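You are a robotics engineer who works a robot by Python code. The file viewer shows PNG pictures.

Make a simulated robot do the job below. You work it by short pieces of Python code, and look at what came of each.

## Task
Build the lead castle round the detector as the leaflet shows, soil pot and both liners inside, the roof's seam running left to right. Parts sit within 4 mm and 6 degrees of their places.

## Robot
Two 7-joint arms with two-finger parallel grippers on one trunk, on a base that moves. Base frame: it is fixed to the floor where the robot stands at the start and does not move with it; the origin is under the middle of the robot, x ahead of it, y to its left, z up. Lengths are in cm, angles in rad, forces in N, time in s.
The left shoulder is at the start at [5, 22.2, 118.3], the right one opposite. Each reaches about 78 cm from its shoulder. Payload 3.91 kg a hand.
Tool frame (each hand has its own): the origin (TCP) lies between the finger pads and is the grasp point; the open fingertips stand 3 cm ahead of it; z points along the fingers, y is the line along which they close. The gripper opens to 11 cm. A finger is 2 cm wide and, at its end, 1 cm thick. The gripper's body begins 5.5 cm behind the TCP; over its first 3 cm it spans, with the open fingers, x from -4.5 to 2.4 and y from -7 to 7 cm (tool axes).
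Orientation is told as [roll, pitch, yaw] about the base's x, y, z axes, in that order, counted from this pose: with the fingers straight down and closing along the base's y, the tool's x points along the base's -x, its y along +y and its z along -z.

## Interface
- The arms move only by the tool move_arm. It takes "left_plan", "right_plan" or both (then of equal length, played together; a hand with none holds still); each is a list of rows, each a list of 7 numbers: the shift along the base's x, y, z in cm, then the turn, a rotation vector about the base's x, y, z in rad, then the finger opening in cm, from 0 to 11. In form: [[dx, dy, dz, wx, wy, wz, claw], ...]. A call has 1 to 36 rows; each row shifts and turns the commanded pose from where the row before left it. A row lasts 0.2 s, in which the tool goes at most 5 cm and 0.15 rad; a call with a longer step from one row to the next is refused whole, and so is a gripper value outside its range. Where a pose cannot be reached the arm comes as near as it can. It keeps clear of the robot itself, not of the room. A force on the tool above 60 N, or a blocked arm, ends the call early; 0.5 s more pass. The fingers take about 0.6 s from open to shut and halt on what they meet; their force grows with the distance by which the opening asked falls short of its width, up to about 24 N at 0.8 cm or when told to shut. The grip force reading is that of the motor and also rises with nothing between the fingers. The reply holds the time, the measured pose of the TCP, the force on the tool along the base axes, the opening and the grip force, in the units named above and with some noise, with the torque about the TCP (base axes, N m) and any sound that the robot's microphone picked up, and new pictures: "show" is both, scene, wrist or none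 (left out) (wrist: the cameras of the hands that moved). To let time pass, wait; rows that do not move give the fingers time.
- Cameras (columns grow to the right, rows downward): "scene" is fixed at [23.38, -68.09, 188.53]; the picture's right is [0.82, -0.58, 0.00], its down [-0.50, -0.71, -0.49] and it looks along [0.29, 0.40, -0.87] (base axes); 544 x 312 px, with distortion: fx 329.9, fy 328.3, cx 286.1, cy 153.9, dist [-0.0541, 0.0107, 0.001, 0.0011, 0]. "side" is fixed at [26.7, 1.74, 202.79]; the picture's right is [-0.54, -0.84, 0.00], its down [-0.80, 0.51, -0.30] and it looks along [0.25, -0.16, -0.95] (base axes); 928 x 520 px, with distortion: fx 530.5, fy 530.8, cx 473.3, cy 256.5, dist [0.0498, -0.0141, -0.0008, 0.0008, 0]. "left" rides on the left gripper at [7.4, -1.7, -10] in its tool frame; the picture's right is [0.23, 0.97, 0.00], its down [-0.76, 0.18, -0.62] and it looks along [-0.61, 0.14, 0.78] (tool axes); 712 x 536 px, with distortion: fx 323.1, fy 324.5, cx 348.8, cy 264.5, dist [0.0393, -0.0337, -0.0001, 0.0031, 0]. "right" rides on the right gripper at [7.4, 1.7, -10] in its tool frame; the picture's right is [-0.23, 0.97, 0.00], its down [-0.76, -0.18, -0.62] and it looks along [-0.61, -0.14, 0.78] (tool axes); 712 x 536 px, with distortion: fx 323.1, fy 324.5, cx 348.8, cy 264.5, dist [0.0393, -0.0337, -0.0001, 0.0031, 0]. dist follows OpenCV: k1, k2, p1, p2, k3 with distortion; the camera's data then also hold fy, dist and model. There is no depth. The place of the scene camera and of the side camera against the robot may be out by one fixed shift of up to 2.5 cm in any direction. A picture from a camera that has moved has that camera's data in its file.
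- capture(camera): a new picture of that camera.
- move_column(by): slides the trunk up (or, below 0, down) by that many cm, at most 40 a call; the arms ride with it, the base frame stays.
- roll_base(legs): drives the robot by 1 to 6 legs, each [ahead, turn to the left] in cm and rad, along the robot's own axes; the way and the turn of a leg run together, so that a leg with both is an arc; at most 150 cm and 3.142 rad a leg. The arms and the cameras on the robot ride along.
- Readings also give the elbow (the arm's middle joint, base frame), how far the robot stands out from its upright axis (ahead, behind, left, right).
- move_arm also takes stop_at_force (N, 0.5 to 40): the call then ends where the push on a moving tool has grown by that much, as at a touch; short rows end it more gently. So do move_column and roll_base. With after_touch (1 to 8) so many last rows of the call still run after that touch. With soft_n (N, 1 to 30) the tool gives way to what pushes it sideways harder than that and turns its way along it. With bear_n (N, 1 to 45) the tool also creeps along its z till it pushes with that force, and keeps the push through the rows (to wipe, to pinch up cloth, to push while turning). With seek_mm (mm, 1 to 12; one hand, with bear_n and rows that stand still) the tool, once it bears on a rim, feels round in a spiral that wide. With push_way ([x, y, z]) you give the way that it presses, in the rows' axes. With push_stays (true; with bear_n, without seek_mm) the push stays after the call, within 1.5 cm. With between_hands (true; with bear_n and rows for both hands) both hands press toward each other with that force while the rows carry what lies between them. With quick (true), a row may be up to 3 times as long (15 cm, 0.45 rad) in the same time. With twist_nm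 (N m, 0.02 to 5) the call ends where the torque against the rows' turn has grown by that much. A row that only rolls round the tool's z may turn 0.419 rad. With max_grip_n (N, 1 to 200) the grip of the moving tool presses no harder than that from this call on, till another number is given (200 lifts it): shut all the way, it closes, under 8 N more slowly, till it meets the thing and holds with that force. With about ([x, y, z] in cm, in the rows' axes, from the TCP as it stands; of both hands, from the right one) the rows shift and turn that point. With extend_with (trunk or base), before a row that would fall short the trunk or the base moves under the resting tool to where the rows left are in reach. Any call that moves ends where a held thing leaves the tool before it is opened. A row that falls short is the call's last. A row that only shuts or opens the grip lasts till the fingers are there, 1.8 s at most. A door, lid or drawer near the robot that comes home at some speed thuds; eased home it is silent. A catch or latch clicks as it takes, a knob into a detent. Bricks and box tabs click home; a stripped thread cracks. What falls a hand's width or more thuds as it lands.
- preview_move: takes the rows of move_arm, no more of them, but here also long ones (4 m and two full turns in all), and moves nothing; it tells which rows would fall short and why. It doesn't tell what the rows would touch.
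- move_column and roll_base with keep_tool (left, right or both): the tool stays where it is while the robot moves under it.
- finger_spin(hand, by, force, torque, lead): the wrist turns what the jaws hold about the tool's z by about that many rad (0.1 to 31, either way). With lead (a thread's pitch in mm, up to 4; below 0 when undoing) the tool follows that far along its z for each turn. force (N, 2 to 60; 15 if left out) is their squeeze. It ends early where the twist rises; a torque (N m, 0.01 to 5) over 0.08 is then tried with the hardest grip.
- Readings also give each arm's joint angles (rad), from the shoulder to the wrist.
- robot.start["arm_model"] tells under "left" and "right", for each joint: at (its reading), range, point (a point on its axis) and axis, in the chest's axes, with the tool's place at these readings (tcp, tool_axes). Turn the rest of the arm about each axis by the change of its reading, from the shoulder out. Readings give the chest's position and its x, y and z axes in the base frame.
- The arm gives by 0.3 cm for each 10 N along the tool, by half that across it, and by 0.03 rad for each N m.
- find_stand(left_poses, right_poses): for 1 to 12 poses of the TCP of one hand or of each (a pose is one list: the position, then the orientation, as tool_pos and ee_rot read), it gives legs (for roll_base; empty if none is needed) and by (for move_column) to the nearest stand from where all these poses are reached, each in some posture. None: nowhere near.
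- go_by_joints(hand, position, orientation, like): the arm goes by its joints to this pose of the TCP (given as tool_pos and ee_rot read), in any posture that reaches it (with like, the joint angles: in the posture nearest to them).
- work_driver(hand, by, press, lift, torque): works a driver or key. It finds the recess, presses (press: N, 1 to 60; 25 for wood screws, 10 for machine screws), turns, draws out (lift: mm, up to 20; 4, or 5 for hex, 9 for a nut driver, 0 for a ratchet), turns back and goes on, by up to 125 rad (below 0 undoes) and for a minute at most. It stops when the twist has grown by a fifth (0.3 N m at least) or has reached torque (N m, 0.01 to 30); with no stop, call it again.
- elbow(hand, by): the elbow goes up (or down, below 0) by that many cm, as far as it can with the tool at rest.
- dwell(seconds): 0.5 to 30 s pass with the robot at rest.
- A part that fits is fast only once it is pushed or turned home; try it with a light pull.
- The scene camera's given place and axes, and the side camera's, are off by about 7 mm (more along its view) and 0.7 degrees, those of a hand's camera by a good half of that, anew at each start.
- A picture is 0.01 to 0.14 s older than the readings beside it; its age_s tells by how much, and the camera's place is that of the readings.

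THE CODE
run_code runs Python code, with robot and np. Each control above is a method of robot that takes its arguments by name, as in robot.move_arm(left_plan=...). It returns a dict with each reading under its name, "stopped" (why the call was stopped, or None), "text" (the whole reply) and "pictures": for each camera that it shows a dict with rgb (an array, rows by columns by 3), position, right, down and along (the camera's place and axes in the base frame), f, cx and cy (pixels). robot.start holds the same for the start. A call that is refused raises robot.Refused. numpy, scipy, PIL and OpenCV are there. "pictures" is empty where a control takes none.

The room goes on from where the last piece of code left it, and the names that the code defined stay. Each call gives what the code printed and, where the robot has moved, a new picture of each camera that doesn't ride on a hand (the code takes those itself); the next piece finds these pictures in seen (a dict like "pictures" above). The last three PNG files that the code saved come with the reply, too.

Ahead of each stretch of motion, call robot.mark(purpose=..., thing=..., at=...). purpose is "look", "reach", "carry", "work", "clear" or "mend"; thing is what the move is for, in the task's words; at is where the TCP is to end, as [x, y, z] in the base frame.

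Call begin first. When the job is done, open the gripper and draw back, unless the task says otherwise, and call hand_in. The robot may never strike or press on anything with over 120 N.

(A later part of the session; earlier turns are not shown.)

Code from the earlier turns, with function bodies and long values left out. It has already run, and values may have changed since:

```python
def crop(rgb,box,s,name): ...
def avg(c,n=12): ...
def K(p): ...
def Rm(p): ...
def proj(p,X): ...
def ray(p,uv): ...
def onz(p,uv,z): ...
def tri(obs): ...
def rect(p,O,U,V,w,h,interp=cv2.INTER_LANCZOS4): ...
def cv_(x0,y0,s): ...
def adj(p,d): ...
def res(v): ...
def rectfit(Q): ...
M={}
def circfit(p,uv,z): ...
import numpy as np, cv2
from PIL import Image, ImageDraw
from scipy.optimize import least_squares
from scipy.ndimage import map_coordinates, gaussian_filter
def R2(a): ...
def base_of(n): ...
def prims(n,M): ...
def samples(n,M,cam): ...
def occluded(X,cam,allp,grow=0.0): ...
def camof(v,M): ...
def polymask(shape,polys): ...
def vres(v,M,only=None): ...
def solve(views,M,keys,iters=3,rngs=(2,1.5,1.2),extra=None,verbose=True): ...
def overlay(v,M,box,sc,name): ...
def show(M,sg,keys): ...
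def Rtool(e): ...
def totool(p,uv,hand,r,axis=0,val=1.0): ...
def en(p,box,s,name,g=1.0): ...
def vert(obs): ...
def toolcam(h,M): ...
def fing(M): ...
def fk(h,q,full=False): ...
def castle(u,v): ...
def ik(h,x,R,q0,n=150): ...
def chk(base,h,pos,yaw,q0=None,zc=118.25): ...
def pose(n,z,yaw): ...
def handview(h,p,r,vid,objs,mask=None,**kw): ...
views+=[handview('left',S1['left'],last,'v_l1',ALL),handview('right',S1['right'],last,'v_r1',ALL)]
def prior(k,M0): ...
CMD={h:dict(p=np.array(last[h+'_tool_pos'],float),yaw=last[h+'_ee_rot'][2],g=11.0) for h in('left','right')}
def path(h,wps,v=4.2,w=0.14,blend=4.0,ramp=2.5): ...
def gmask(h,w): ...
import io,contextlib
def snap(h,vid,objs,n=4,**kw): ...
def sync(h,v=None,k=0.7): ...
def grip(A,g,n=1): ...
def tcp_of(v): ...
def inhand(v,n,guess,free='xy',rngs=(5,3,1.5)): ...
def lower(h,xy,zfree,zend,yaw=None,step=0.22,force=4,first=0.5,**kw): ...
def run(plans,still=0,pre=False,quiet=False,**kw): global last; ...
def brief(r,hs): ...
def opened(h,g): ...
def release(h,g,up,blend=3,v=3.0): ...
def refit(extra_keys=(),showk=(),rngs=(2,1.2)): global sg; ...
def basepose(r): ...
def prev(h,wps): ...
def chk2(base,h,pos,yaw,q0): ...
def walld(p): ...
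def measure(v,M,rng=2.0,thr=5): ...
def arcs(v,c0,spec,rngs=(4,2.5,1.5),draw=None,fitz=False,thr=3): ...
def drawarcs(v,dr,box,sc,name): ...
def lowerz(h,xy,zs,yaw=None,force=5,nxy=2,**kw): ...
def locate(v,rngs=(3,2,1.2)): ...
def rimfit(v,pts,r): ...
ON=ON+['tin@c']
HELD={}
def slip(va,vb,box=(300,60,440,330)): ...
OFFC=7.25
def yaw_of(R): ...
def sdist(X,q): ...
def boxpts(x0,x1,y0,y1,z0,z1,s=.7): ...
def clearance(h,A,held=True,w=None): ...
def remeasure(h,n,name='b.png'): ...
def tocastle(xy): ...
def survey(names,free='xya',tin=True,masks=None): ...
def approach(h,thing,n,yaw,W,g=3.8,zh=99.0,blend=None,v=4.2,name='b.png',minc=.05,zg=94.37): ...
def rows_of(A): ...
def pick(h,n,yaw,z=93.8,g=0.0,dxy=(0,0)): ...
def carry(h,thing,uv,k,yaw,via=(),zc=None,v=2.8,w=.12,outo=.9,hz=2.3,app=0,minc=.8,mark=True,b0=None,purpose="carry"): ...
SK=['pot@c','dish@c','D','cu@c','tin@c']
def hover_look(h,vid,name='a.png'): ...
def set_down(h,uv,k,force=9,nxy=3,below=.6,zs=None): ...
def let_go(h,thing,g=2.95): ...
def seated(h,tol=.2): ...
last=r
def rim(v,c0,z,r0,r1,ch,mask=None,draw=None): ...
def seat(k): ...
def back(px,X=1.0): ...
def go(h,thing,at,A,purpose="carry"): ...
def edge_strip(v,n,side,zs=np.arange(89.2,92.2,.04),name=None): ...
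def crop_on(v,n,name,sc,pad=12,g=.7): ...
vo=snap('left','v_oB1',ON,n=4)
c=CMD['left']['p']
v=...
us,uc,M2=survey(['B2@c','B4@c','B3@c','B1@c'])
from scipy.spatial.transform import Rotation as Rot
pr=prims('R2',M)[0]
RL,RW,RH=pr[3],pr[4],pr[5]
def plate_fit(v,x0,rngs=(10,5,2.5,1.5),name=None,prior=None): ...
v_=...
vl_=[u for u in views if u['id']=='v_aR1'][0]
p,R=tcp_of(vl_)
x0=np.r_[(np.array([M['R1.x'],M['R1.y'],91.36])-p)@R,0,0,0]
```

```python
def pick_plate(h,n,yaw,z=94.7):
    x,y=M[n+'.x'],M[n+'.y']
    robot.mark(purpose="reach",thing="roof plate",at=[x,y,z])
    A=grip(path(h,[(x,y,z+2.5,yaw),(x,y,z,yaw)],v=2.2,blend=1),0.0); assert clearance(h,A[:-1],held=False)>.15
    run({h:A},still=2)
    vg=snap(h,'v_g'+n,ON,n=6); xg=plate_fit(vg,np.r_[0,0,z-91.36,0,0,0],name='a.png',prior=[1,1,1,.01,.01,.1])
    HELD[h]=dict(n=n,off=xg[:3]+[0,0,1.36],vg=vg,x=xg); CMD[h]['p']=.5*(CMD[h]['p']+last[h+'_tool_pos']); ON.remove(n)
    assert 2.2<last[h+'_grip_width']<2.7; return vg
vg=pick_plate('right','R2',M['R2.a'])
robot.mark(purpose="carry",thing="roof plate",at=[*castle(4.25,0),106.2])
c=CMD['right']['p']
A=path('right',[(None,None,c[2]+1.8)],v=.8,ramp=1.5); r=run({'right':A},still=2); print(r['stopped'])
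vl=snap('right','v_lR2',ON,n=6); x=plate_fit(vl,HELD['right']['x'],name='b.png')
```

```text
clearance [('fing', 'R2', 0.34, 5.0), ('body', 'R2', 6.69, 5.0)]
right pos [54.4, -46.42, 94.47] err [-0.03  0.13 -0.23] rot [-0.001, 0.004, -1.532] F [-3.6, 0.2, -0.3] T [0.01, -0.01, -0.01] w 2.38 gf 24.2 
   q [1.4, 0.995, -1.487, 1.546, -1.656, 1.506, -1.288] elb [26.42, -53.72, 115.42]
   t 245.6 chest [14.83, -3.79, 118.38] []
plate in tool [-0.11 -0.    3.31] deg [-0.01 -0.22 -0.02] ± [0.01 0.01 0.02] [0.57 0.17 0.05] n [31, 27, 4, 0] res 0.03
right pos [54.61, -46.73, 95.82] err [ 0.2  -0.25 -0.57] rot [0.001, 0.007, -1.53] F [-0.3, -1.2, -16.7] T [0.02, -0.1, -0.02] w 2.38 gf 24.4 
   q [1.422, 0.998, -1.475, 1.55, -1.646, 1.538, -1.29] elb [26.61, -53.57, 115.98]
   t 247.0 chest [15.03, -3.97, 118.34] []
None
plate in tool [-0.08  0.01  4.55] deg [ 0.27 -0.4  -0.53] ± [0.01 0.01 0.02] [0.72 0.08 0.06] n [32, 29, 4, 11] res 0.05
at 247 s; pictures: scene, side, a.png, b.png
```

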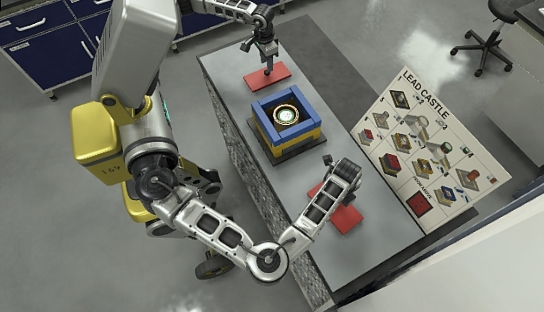

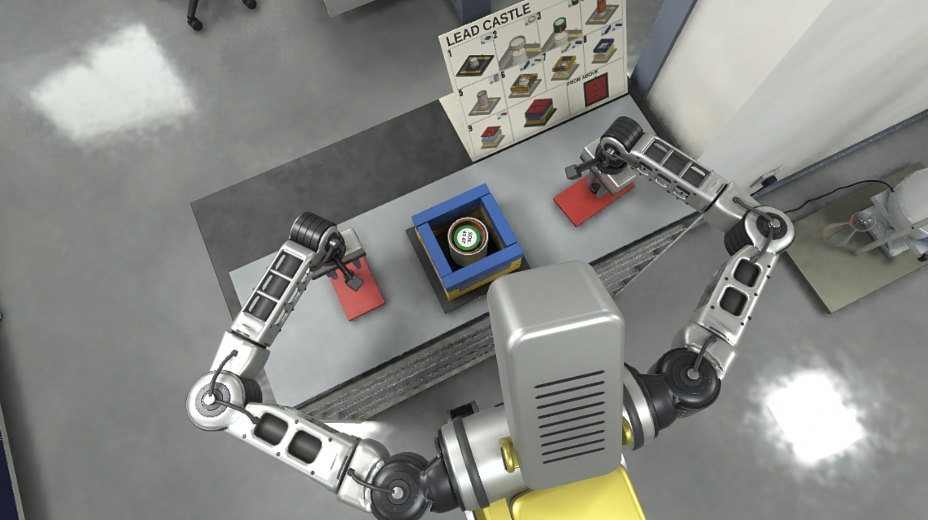

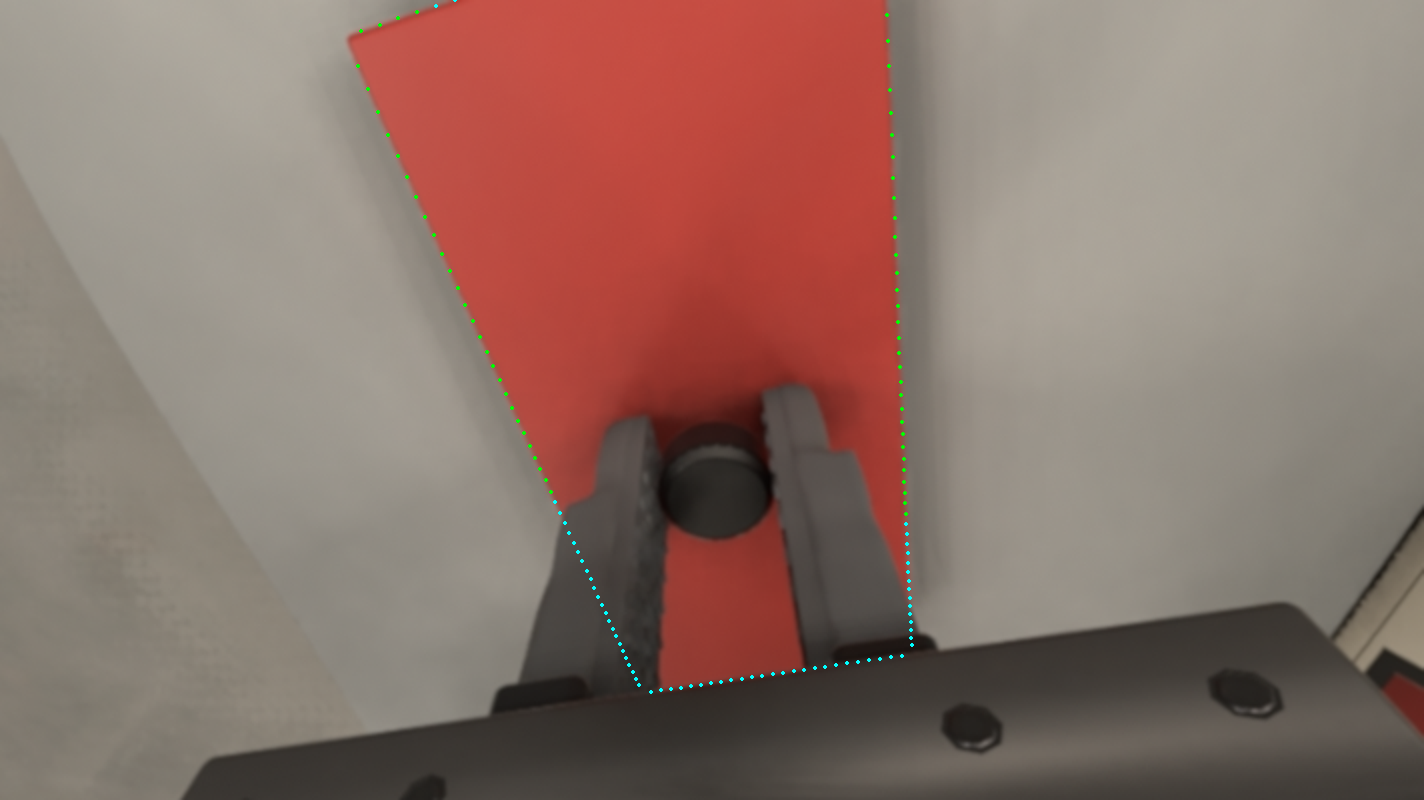

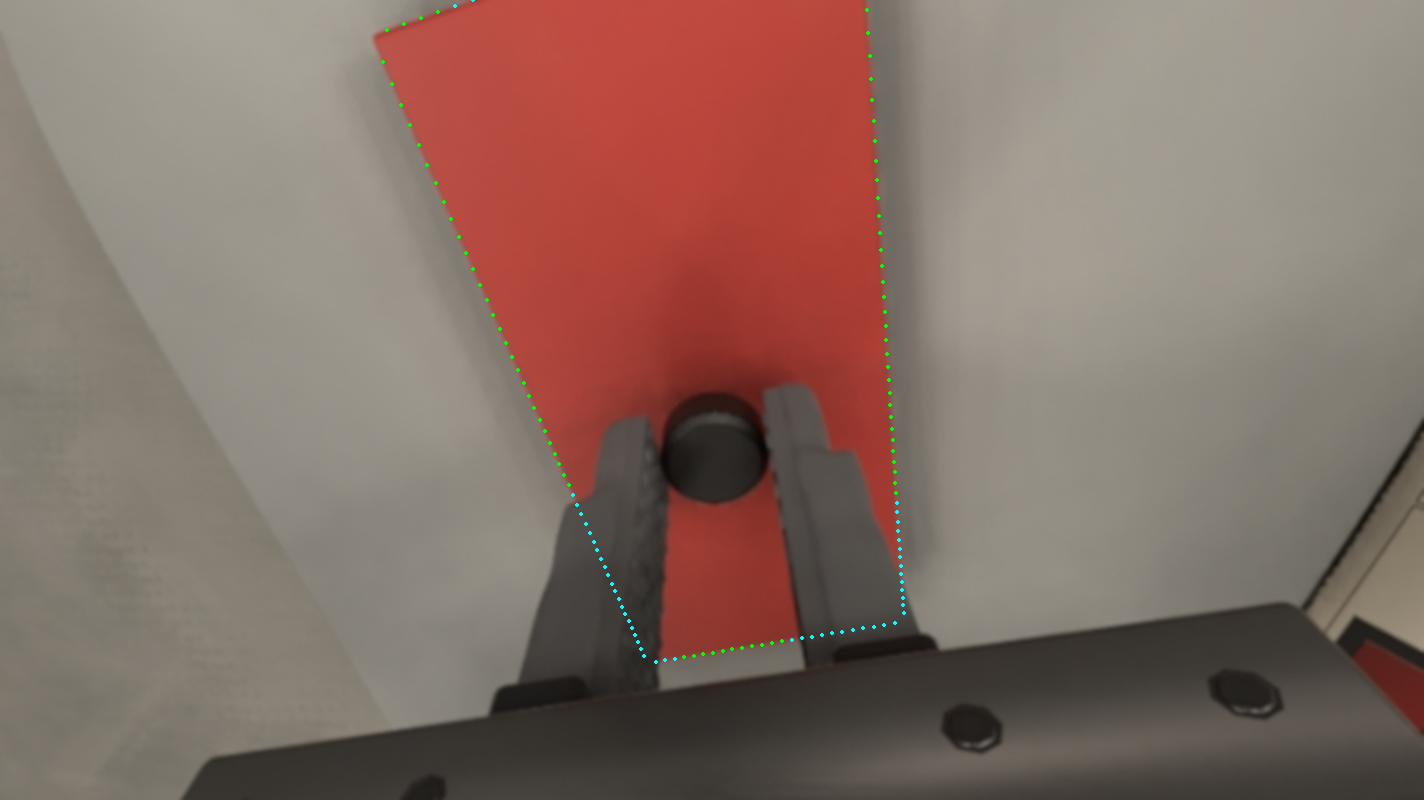

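```python
print(last['text'][:0]); print([ (k,last[k]) for k in last if 'mean' in k])
r=robot.dwell(seconds=1.0); last=r; print({k:r[k] for k in r if k.startswith('right') and 'joint' not in k or 'mean' in k}); print(r['text'][-400:])
vl2=snap('right','v_lR2b',ON,n=6); x2=plate_fit(vl2,x)
with contextlib.redirect_stdout(io.StringIO()): pc=avg('scene',8); ps=avg('side',8)
en(pc,(290,150,380,250),9,'a.png'); en(ps,(540,130,660,240),8,'b.png')
```

```text
[('left_mean force', [0.49, 0.1, -0.13]), ('right_mean force', [-0.2, -0.44, -16.65])]
{'left_mean force': [-0.3, 0.0, 0.04], 'right_tool_pos': [54.61, -46.73, 95.83], 'right_ee_rot': [-0.001, 0.007, -1.53], 'right_ft_force': [-1.3, -1.9, -15.5], 'right_mean force': [-0.51, -1.83, -16.12], 'right_torque': [-0.05, 0.03, 0.01], 'right_grip_width': 2.37, 'right_grasp_force': 24.1, 'right_elbow': [26.53, -53.84, 115.96]}
7
right_grasp_force: 24.1
right_joint angles: [1.422, 0.998, -1.475, 1.55, -1.646, 1.538, -1.29]
right_elbow: [26.53, -53.84, 115.96]
trunk travel left (down, up): [-42.6, 5.6]
robot x, y, heading: [14.66, -3.85, -0.229]
stands out: [54.3, 29.3, 50.0, 52.5]
chest position: [15.02, -3.97, 118.34]
chest axes: [[0.9741, -0.226, -0.0013], [0.226, 0.9741, 0.0011], [0.001, -0.0014, 1.0]]
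stops so far: 1
plate in tool [-0.08  0.01  4.56] deg [ 0.3  -0.38 -0.54] ± [0.01 0.01 0.02] [0.72 0.08 0.06] n [32, 29, 4, 11] res 0.04
at 248 s; pictures: scene, side, a.png, b.png
```

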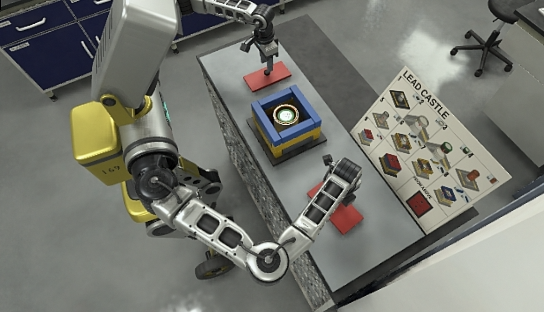

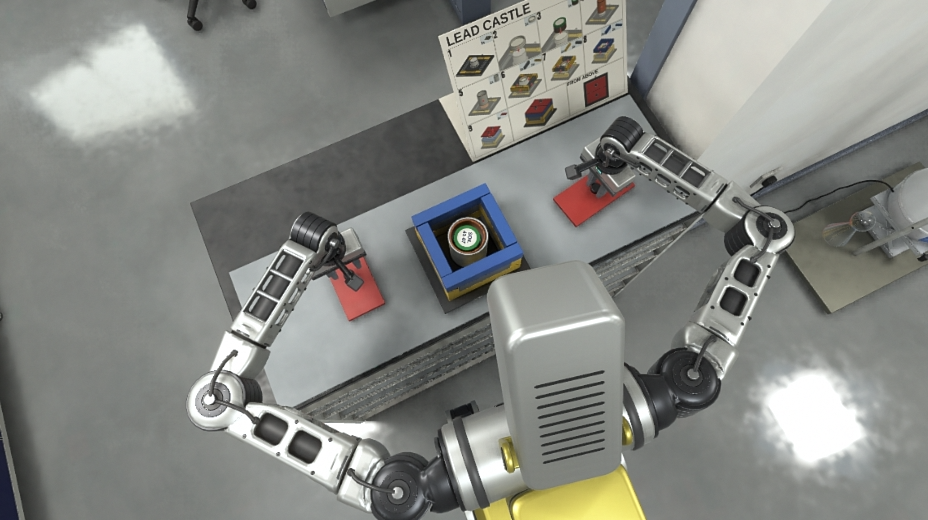

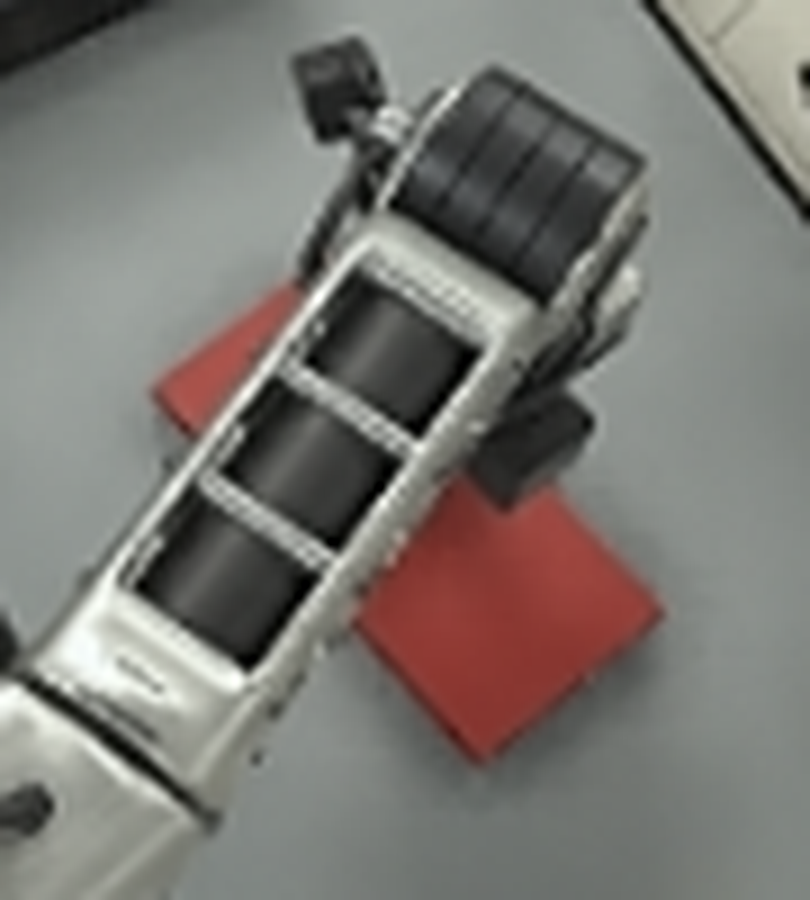

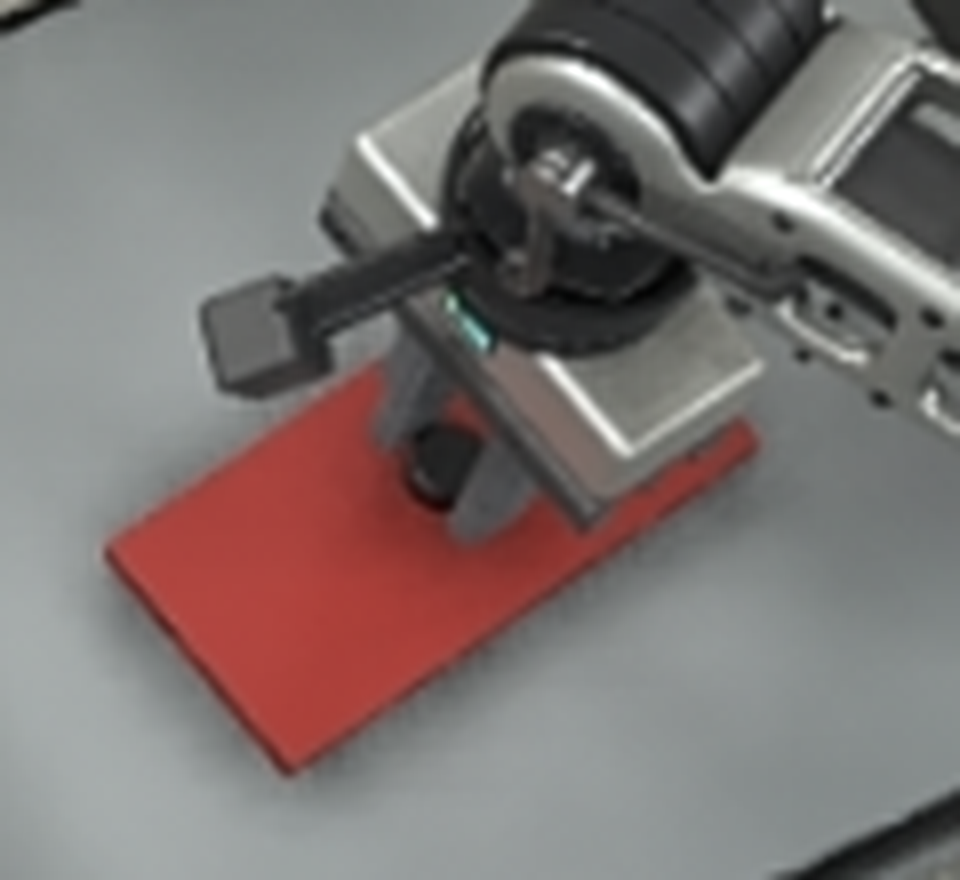

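```python
robot.mark(purpose="mend",thing="roof plate",at=[54.6,-46.8,94.7])
c=CMD['right']; a0=np.r_[c['p'],c['yaw'],0.]; tgt=np.array([54.57,-46.72])
A=np.array([a0,[*(a0[:2]*.5+tgt*.5),a0[2]-.5,a0[3],0],[*tgt,a0[2]-.6,a0[3],3.6],[*tgt,a0[2]-1.0,a0[3],3.6],[*tgt,95.0,a0[3],3.6]])
r=run({'right':A}); print(r['stopped'])
vq=snap('right','v_qR2',ON,n=6); xq=plate_fit(vq,np.r_[0,0,3.6,0,0,0],name='a.png',prior=[1,1,1,.01,.01,.1])
```

```text
right pos [54.64, -46.84, 95.17] err [ 0.07 -0.12  0.17] rot [-0.001, 0.007, -1.53] F [0.2, -0.1, 0.0] T [-0.01, -0.02, -0.01] w 3.58 gf 0.1 
   q [1.407, 0.991, -1.478, 1.534, -1.653, 1.522, -1.3] elb [26.87, -53.82, 115.71]
   t 249.2 chest [15.01, -3.79, 118.47] []
None
plate in tool [ 0.01 -0.08  3.88] deg [-0.01 -0.18 -0.51] ± [0.01 0.01 0.02] [0.57 0.21 0.07] n [24, 26, 3, 0] res 0.03
at 249 s; pictures: scene, side, a.png
```

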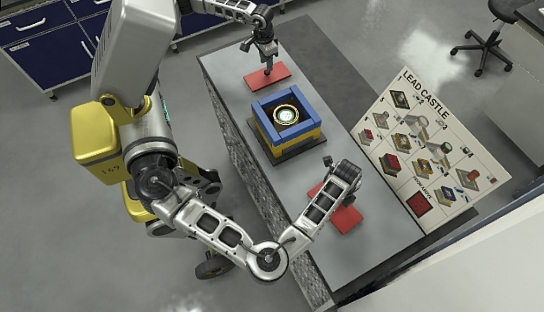

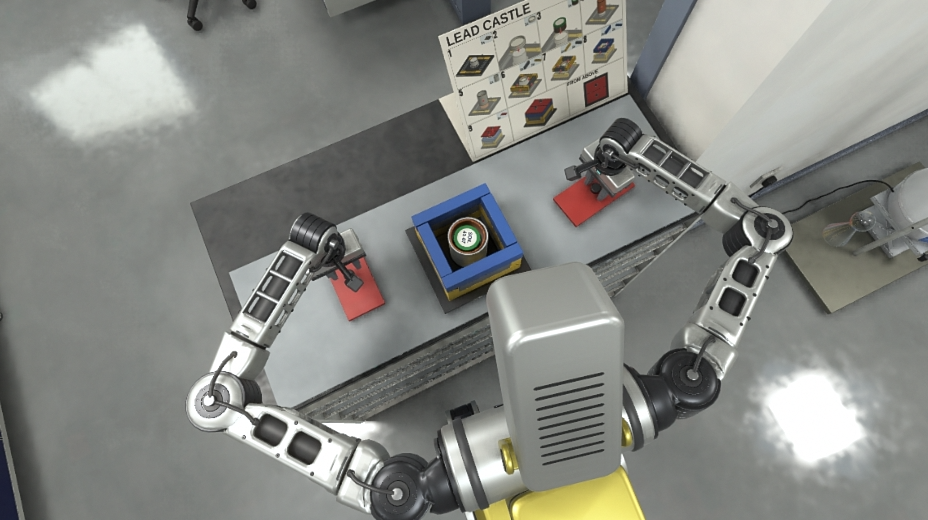

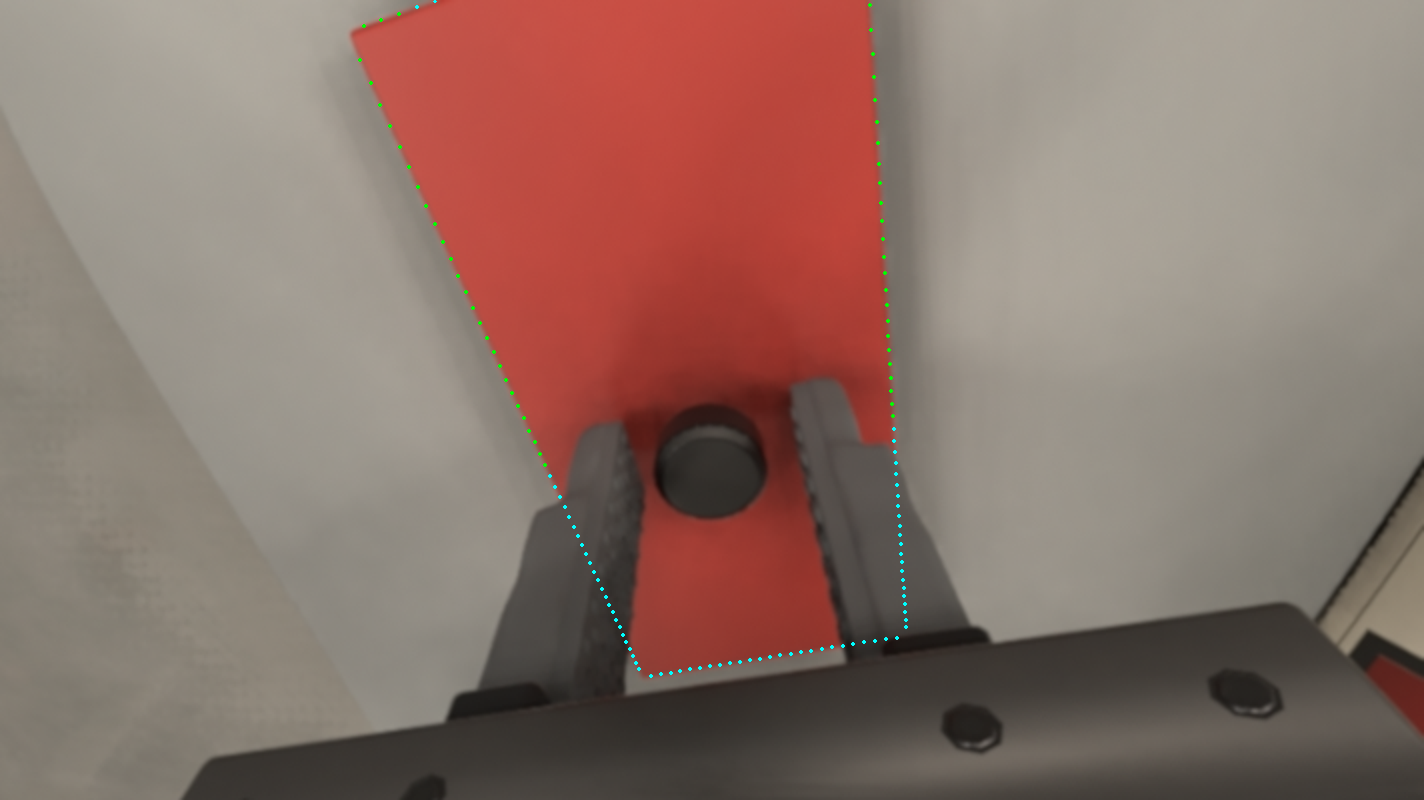

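```python
c=CMD['right']; R=Rtool(last['right_ee_rot']); d=R@(xq[:3]-[0,0,3.3]); a0=np.r_[c['p'],c['yaw'],c['g']]; a1=a0.copy(); a1[:3]+=d; a2=a1.copy(); a2[4]=0
run({'right':np.array([a0,a1,a2])},still=2); print(last['right_mean force'])
vg=snap('right','v_gR2b',ON,n=6); xg=plate_fit(vg,np.r_[0,0,3.3,0,0,0],prior=[1,1,1,.01,.01,.1])
HELD['right']=dict(n='R2',off=xg[:3]+[0,0,1.36],vg=vg,x=xg)
c=CMD['right']['p']
A=path('right',[(None,None,c[2]+1.0)],v=.3,ramp=1.2); r=run({'right':A},still=2); print(r['stopped'],len(A),last['right_mean force'])
vl=snap('right','v_lR2',ON,n=6); x=plate_fit(vl,xg,name='b.png')
```

```text
right pos [54.57, -46.7, 94.74] err [0.09 0.01 0.32] rot [0.002, 0.006, -1.528] F [0.5, -0.3, 2.9] T [0.01, 0.0, 0.03] w 2.38 gf 23.7 
   q [1.398, 0.995, -1.48, 1.536, -1.656, 1.511, -1.3] elb [26.57, -53.69, 115.32]
   t 250.3 chest [15.0, -3.76, 118.47] []
[0.77, 0.27, 2.58]
plate in tool [ 0.   -0.    3.42] deg [-0.01 -0.26 -0.51] ± [0.01 0.01 0.02] [0.57 0.17 0.05] n [32, 27, 3, 0] res 0.03
right pos [54.54, -46.71, 94.75] err [ 0.06 -0.   -0.67] rot [-0.004, 0.007, -1.531] F [4.4, 0.3, -12.0] T [0.03, -0.09, -0.01] w 2.38 gf 24.0 
   q [1.4, 0.997, -1.48, 1.541, -1.656, 1.517, -1.297] elb [26.63, -53.91, 115.66]
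   t 251.6 chest [15.07, -3.83, 118.56] []
None 5 [4.69, 0.05, -12.51]
plate in tool [0.   0.   3.42] deg [-0.6  -0.29 -0.52] ± [0.02 0.11 0.15] [5.47 0.18 0.06] n [32, 27, 3, 0] res 0.04
at 252 s; pictures: scene, side, b.png
```

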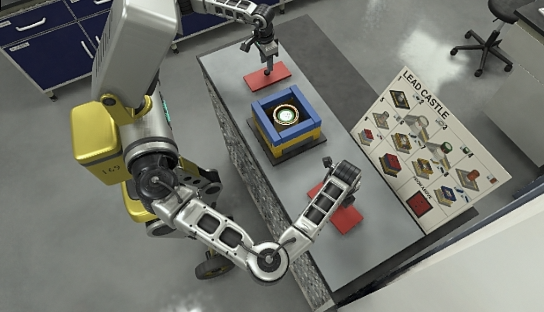

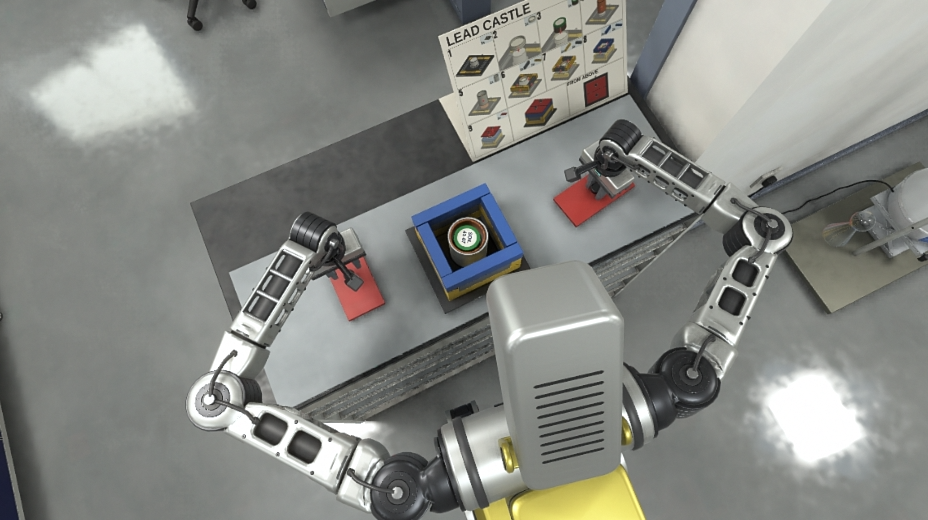

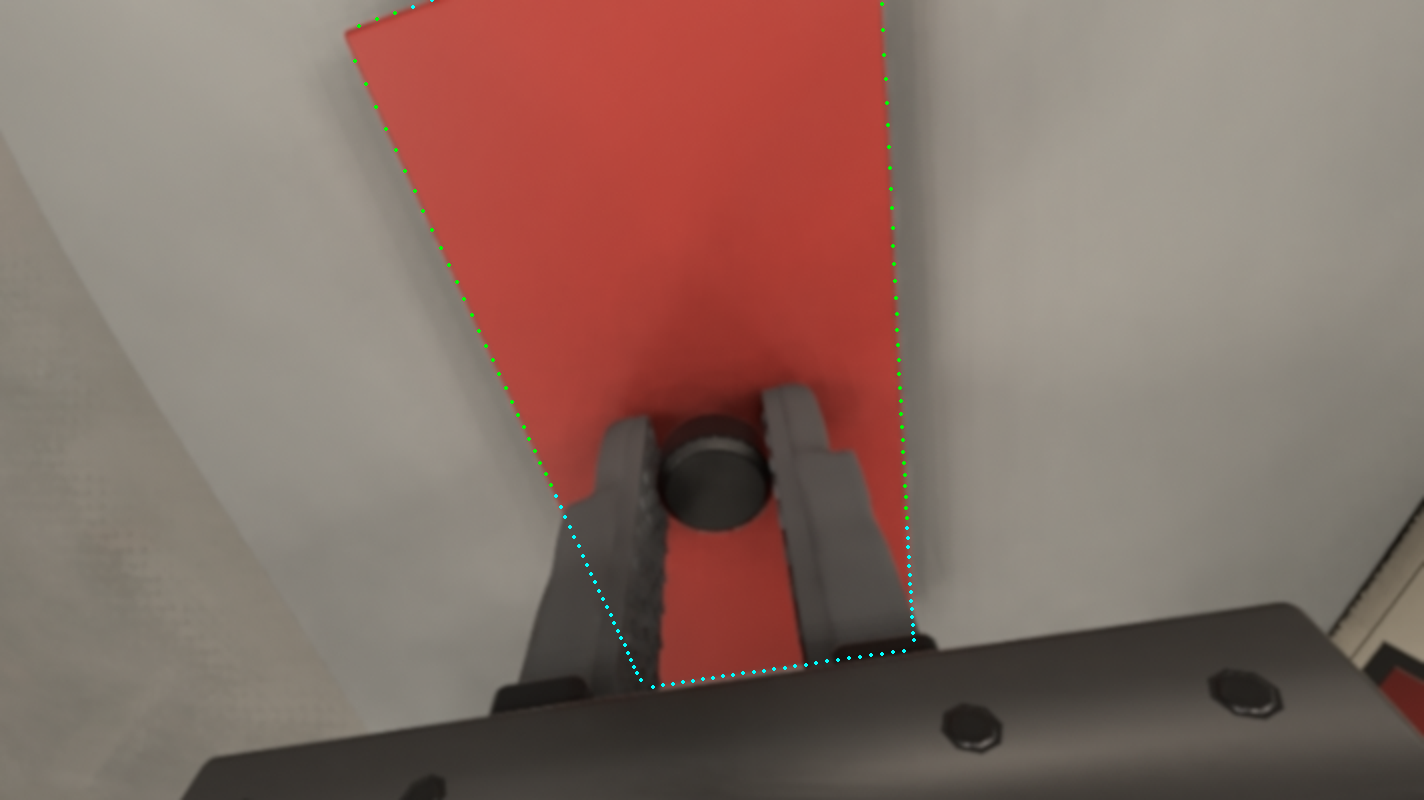

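```python
c=CMD['right']['p']
A=path('right',[(None,None,c[2]+1.0)],v=.3,ramp=1.2); r=run({'right':A},still=2); print(r['stopped'],len(A),last['right_mean force'])
vl=snap('right','v_lR2',ON,n=6); x=plate_fit(vl,xg,name='b.png',prior=[1,1,1,.02,.1,.1])
```

```text
right pos [54.54, -46.95, 96.01] err [ 0.06 -0.24 -0.41] rot [0.0, 0.008, -1.531] F [0.8, 0.1, -16.3] T [0.03, -0.06, -0.03] w 2.4 gf 24.0 
   q [1.419, 1.002, -1.468, 1.546, -1.646, 1.541, -1.299] elb [26.63, -53.93, 115.58]
   t 252.9 chest [15.06, -3.86, 118.57] []
None 5 [0.38, 0.0, -16.64]
plate in tool [0.03 0.   4.62] deg [ 0.12 -0.43 -1.36] ± [0.01 0.01 0.02] [0.62 0.09 0.06] n [32, 29, 3, 11] res 0.03
at 253 s; pictures: scene, side, b.png
```

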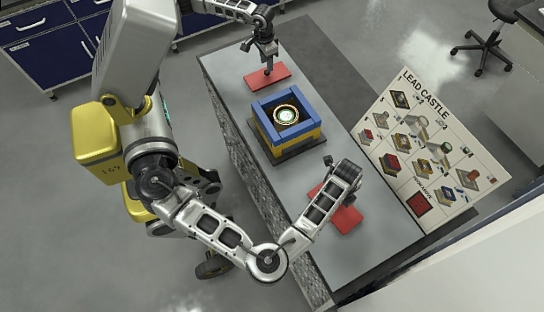

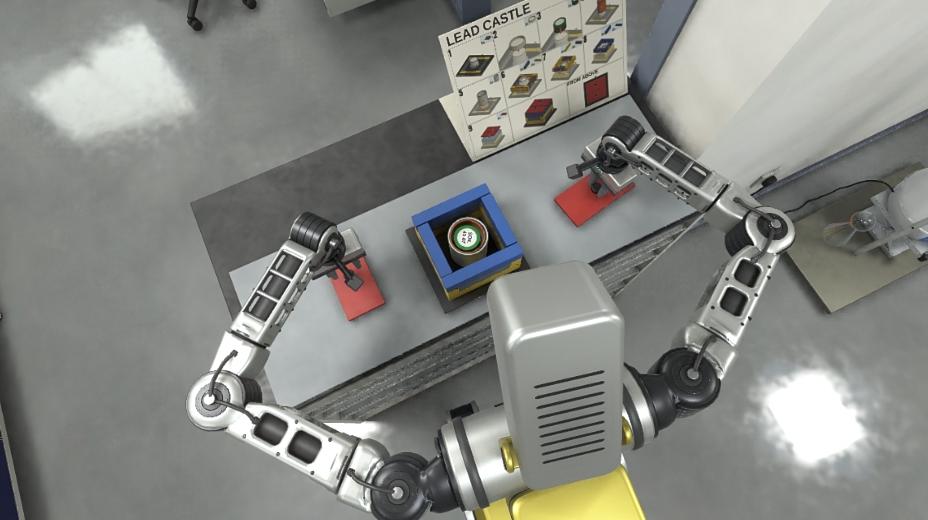

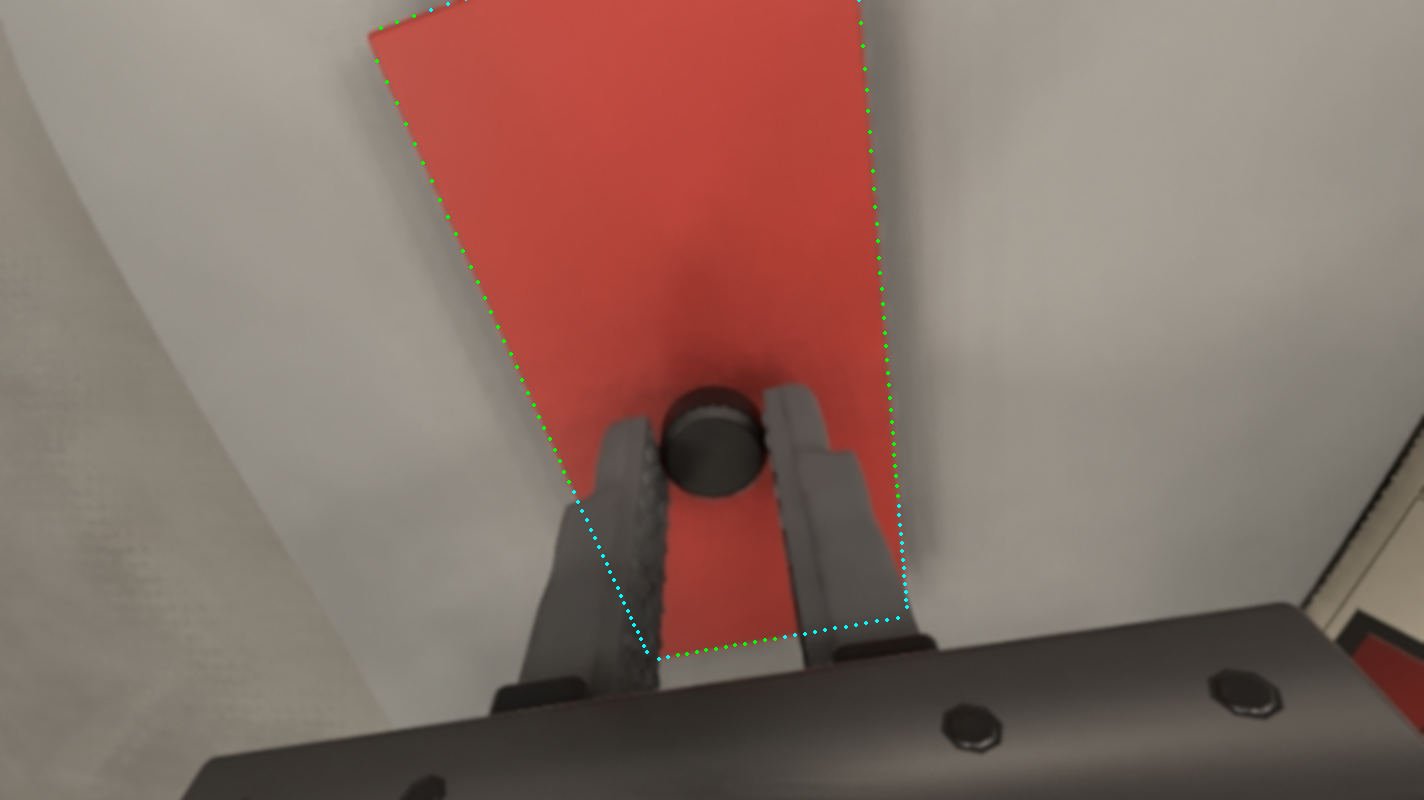

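```python
import linecache
ks=sorted([k for k in linecache.cache if k.startswith('code')],key=lambda s:int(s[4:])); print(ks[:3],len(ks))
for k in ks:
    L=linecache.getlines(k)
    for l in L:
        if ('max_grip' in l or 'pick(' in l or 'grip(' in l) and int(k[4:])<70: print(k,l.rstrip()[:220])
print([k for k in robot.start.keys()]); print({k:(v if not isinstance(v,(list,np.ndarray)) else np.round(v,2).tolist()) for k,v in robot.start['arm_model']['left'].items()} if isinstance(robot.start['arm_model']['left'],dict) else robot.start['arm_model']['left'])
```

```text
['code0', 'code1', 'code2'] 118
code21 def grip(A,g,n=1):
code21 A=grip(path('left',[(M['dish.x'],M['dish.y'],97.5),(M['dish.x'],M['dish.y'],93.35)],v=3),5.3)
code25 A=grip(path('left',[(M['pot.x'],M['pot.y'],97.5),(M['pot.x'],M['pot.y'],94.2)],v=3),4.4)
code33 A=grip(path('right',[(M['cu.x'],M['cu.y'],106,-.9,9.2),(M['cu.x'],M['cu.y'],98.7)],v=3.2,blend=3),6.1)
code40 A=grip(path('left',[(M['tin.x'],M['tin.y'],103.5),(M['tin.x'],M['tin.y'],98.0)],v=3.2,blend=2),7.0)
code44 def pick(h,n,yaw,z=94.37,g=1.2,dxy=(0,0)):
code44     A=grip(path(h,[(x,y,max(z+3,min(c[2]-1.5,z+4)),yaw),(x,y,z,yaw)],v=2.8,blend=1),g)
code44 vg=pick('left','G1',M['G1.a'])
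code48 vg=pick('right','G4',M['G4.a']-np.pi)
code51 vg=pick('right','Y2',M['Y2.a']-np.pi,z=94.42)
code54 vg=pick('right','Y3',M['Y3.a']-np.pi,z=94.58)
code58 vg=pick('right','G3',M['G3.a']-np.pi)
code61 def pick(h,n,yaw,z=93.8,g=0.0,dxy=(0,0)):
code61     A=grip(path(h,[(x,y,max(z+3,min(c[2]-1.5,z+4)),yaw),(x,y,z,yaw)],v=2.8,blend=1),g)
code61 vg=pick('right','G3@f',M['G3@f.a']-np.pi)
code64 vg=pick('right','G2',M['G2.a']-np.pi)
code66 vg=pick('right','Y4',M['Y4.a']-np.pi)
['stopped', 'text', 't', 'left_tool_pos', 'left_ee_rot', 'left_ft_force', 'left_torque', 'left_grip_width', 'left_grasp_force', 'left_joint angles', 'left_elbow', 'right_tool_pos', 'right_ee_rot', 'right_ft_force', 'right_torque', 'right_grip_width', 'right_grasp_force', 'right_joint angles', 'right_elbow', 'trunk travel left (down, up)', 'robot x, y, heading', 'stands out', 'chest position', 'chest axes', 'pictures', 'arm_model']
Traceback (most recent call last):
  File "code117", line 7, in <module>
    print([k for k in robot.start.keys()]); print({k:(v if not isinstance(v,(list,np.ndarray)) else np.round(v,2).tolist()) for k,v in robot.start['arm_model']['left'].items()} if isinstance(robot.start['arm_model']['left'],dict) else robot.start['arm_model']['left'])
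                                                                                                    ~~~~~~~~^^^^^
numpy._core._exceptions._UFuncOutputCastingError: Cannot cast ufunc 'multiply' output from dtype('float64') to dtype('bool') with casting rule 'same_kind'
at 253 s; pictures: none, as the robot has not moved
```

```python
am=robot.start['arm_model']
for h in('left','right'): print(h,am[h])
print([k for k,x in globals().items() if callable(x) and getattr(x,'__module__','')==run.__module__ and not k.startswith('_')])
```

```text
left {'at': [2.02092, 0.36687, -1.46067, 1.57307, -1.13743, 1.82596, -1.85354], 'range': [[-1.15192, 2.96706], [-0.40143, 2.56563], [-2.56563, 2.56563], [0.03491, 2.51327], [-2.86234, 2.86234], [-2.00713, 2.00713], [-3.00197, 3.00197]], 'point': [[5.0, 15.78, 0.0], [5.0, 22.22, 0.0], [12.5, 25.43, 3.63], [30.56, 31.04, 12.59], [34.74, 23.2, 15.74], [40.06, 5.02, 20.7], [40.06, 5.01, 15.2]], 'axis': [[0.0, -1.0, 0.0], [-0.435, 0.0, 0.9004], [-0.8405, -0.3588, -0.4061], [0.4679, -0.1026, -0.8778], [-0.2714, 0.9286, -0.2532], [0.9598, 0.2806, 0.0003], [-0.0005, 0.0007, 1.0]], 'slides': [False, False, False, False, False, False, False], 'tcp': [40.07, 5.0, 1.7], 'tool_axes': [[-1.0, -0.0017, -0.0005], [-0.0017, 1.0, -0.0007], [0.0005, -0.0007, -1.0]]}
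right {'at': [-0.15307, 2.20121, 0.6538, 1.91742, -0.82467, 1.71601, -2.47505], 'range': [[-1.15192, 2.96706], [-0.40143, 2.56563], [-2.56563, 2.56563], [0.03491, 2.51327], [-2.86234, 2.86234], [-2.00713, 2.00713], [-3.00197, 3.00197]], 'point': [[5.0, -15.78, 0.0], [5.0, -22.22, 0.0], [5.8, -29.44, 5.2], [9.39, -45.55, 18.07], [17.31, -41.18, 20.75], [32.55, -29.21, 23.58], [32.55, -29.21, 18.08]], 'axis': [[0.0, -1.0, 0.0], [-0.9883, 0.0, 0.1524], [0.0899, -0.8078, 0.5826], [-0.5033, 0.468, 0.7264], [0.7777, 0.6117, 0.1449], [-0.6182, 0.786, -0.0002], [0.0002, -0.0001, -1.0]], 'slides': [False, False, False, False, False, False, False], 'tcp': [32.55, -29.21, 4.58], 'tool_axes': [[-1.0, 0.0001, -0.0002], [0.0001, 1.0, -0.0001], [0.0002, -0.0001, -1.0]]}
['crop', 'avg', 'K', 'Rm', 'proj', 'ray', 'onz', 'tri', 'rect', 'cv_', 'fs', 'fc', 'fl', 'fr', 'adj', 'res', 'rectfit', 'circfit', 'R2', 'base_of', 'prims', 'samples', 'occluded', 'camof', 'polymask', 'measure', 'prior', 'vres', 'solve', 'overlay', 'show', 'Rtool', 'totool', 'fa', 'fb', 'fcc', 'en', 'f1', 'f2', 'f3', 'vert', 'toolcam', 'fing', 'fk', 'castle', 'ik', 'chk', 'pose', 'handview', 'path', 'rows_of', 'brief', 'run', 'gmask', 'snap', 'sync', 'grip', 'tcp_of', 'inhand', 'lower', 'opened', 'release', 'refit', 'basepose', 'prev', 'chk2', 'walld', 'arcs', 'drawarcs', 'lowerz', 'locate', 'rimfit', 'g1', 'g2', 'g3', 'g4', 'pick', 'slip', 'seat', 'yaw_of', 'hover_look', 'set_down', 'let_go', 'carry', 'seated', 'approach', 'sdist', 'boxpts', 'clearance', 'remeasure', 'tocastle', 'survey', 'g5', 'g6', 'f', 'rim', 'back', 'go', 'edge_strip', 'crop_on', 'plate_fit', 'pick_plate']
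at 253 s; pictures: none, as the robot has not moved
```

```python
robot.mark(purpose="mend",thing="roof plate",at=[54.54,-46.92,93.25])
c=CMD['right']; a0=np.r_[c['p'],c['yaw'],0.]; m=np.array(last['right_tool_pos']); tgt=np.array([m[0]-.03,m[1]+.08]); y1=c['yaw']-x[5]*.9
A=np.array([a0,[*(a0[:2]*.5+tgt*.5),a0[2]-.45,a0[3],0],[*tgt,a0[2]-.55,a0[3],9.9],[*tgt,95.2,y1,9.9],[*tgt,94.2,y1,9.9],[*tgt,93.7,y1,9.9]])
r=run({'right':A}); print(r['stopped'])
vq=snap('right','v_qR2',ON,n=6); xq=plate_fit(vq,np.r_[0,0,2.3,0,0,0],name='a.png',prior=[1,1,1,.01,.01,.1])
```

```text
right pos [54.54, -46.97, 93.74] err [ 0.03 -0.1   0.04] rot [-0.003, 0.004, -1.508] F [0.4, -0.5, -0.2] T [0.01, 0.02, -0.01] w 9.89 gf 0.1 
   q [1.377, 0.99, -1.48, 1.522, -1.667, 1.496, -1.33] elb [26.83, -53.99, 115.19]
   t 254.2 chest [14.93, -3.72, 118.51] []
None
plate in tool [ 0.08 -0.03  2.45] deg [-0.   -0.34 -0.11] ± [0.01 0.01 0.02] [0.57 0.1  0.04] n [42, 40, 2, 0] res 0.07
at 254 s; pictures: scene, side, a.png
```

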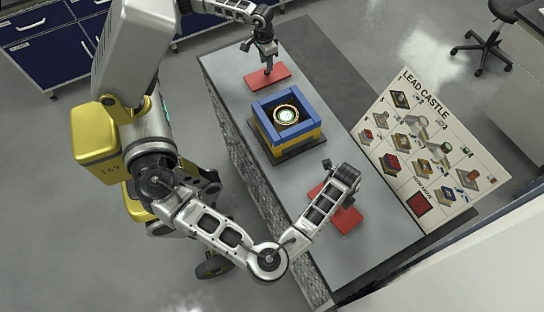

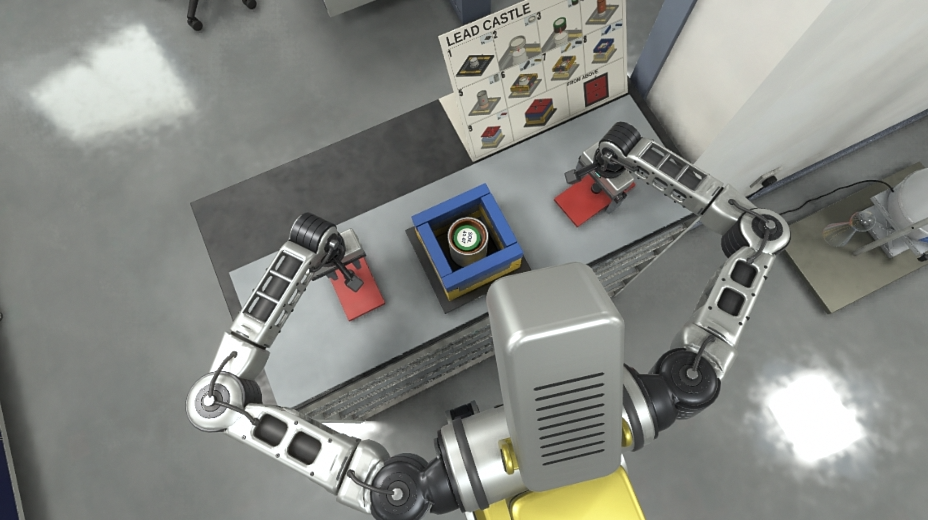

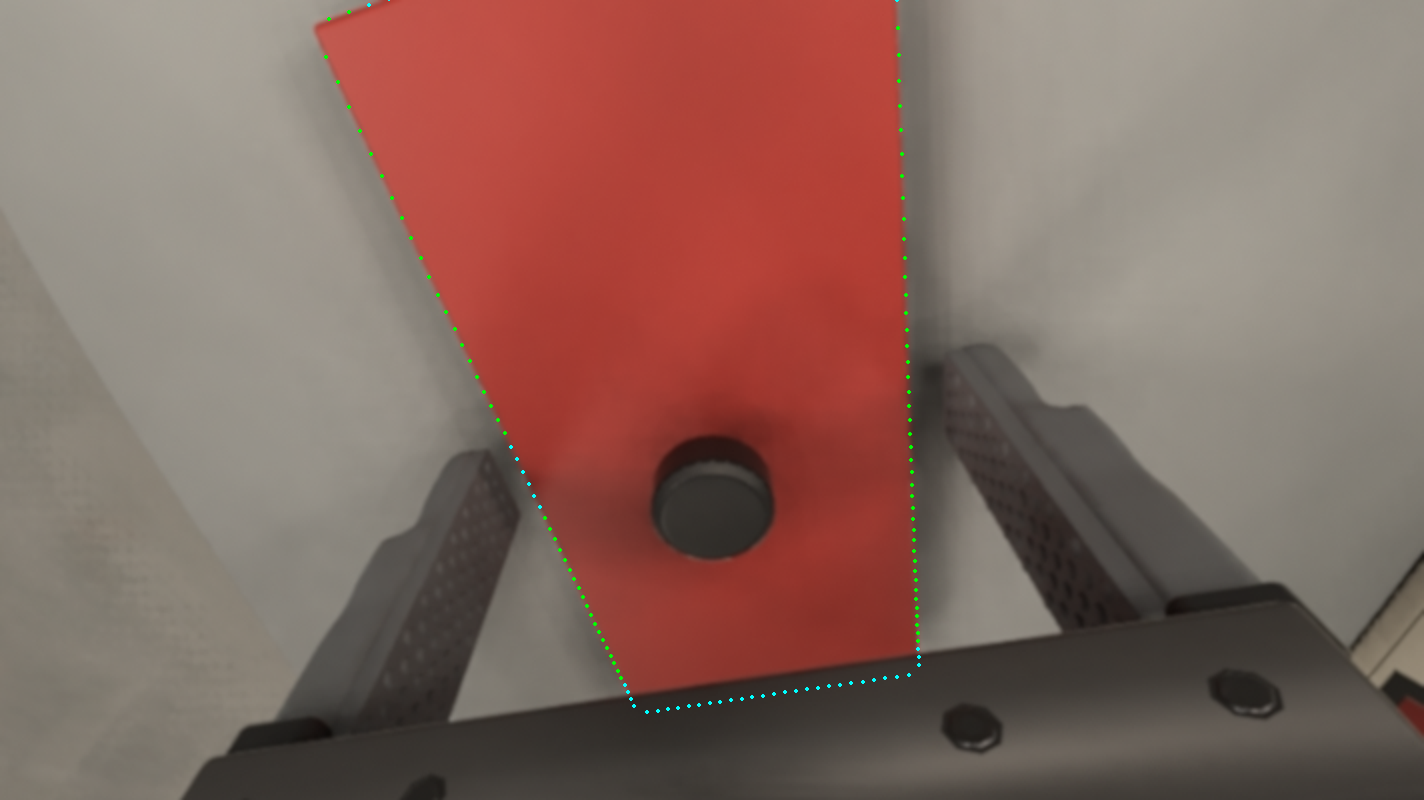

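```python
c=CMD['right']; R=Rtool(last['right_ee_rot']); d=R@(xq[:3]-[0,0,1.85]); a0=np.r_[c['p'],c['yaw'],c['g']]; a1=a0.copy(); a1[:3]+=d; a2=a1.copy(); a2[4]=0
run({'right':np.array([a0,a1,a1,a2])},still=2); print(last['right_mean force'])
vg=snap('right','v_gR2c',ON,n=6); xg=plate_fit(vg,np.r_[0,0,1.85,0,0,0],prior=[1,1,1,.01,.01,.1],name='a.png')
HELD['right']=dict(n='R2',off=xg[:3]+[0,0,1.36],vg=vg,x=xg)
assert 8.1<last['right_grip_width']<8.6
c=CMD['right']['p']
A=path('right',[(None,None,c[2]+1.4)],v=.3,ramp=1.2); r=run({'right':A},still=2); print(r['stopped'],len(A),last.get('right_mean force'))
vl=snap('right','v_lR2',ON,n=6); x=plate_fit(vl,xg,name='b.png',prior=[1,1,1,.02,.1,.1])
```

```text
right pos [54.33, -46.84, 93.16] err [-0.14 -0.05  0.06] rot [-0.002, 0.004, -1.51] F [0.7, 0.3, 0.8] T [0.02, 0.07, -0.01] w 8.38 gf 23.7 
   q [1.367, 0.99, -1.484, 1.525, -1.674, 1.482, -1.325] elb [26.71, -53.63, 115.07]
   t 255.7 chest [14.93, -3.71, 118.51] []
[0.13, -0.06, 0.15]
plate in tool [-0.04  0.    1.85] deg [-0.01 -0.33 -0.1 ] ± [0.01 0.01 0.02] [0.57 0.1  0.04] n [27, 32, 3, 0] res 0.04
right pos [54.55, -46.87, 94.41] err [ 0.08 -0.08 -0.09] rot [-0.002, 0.008, -1.511] F [0.6, 0.1, -19.3] T [0.0, -0.04, 0.01] w 8.38 gf 23.8 
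   q [1.391, 0.993, -1.47, 1.534, -1.66, 1.518, -1.321] elb [26.47, -53.72, 115.39]
   t 258.3 chest [15.07, -4.02, 118.39] []
None 7 [0.01, 0.05, -19.45]
plate in tool [-0.05 -0.    1.94] deg [-0.01 -0.39  0.16] ± [0.01 0.03 0.03] [1.14 0.1  0.04] n [27, 33, 3, 0] res 0.03
at 258 s; pictures: scene, side, a.png, b.png
```

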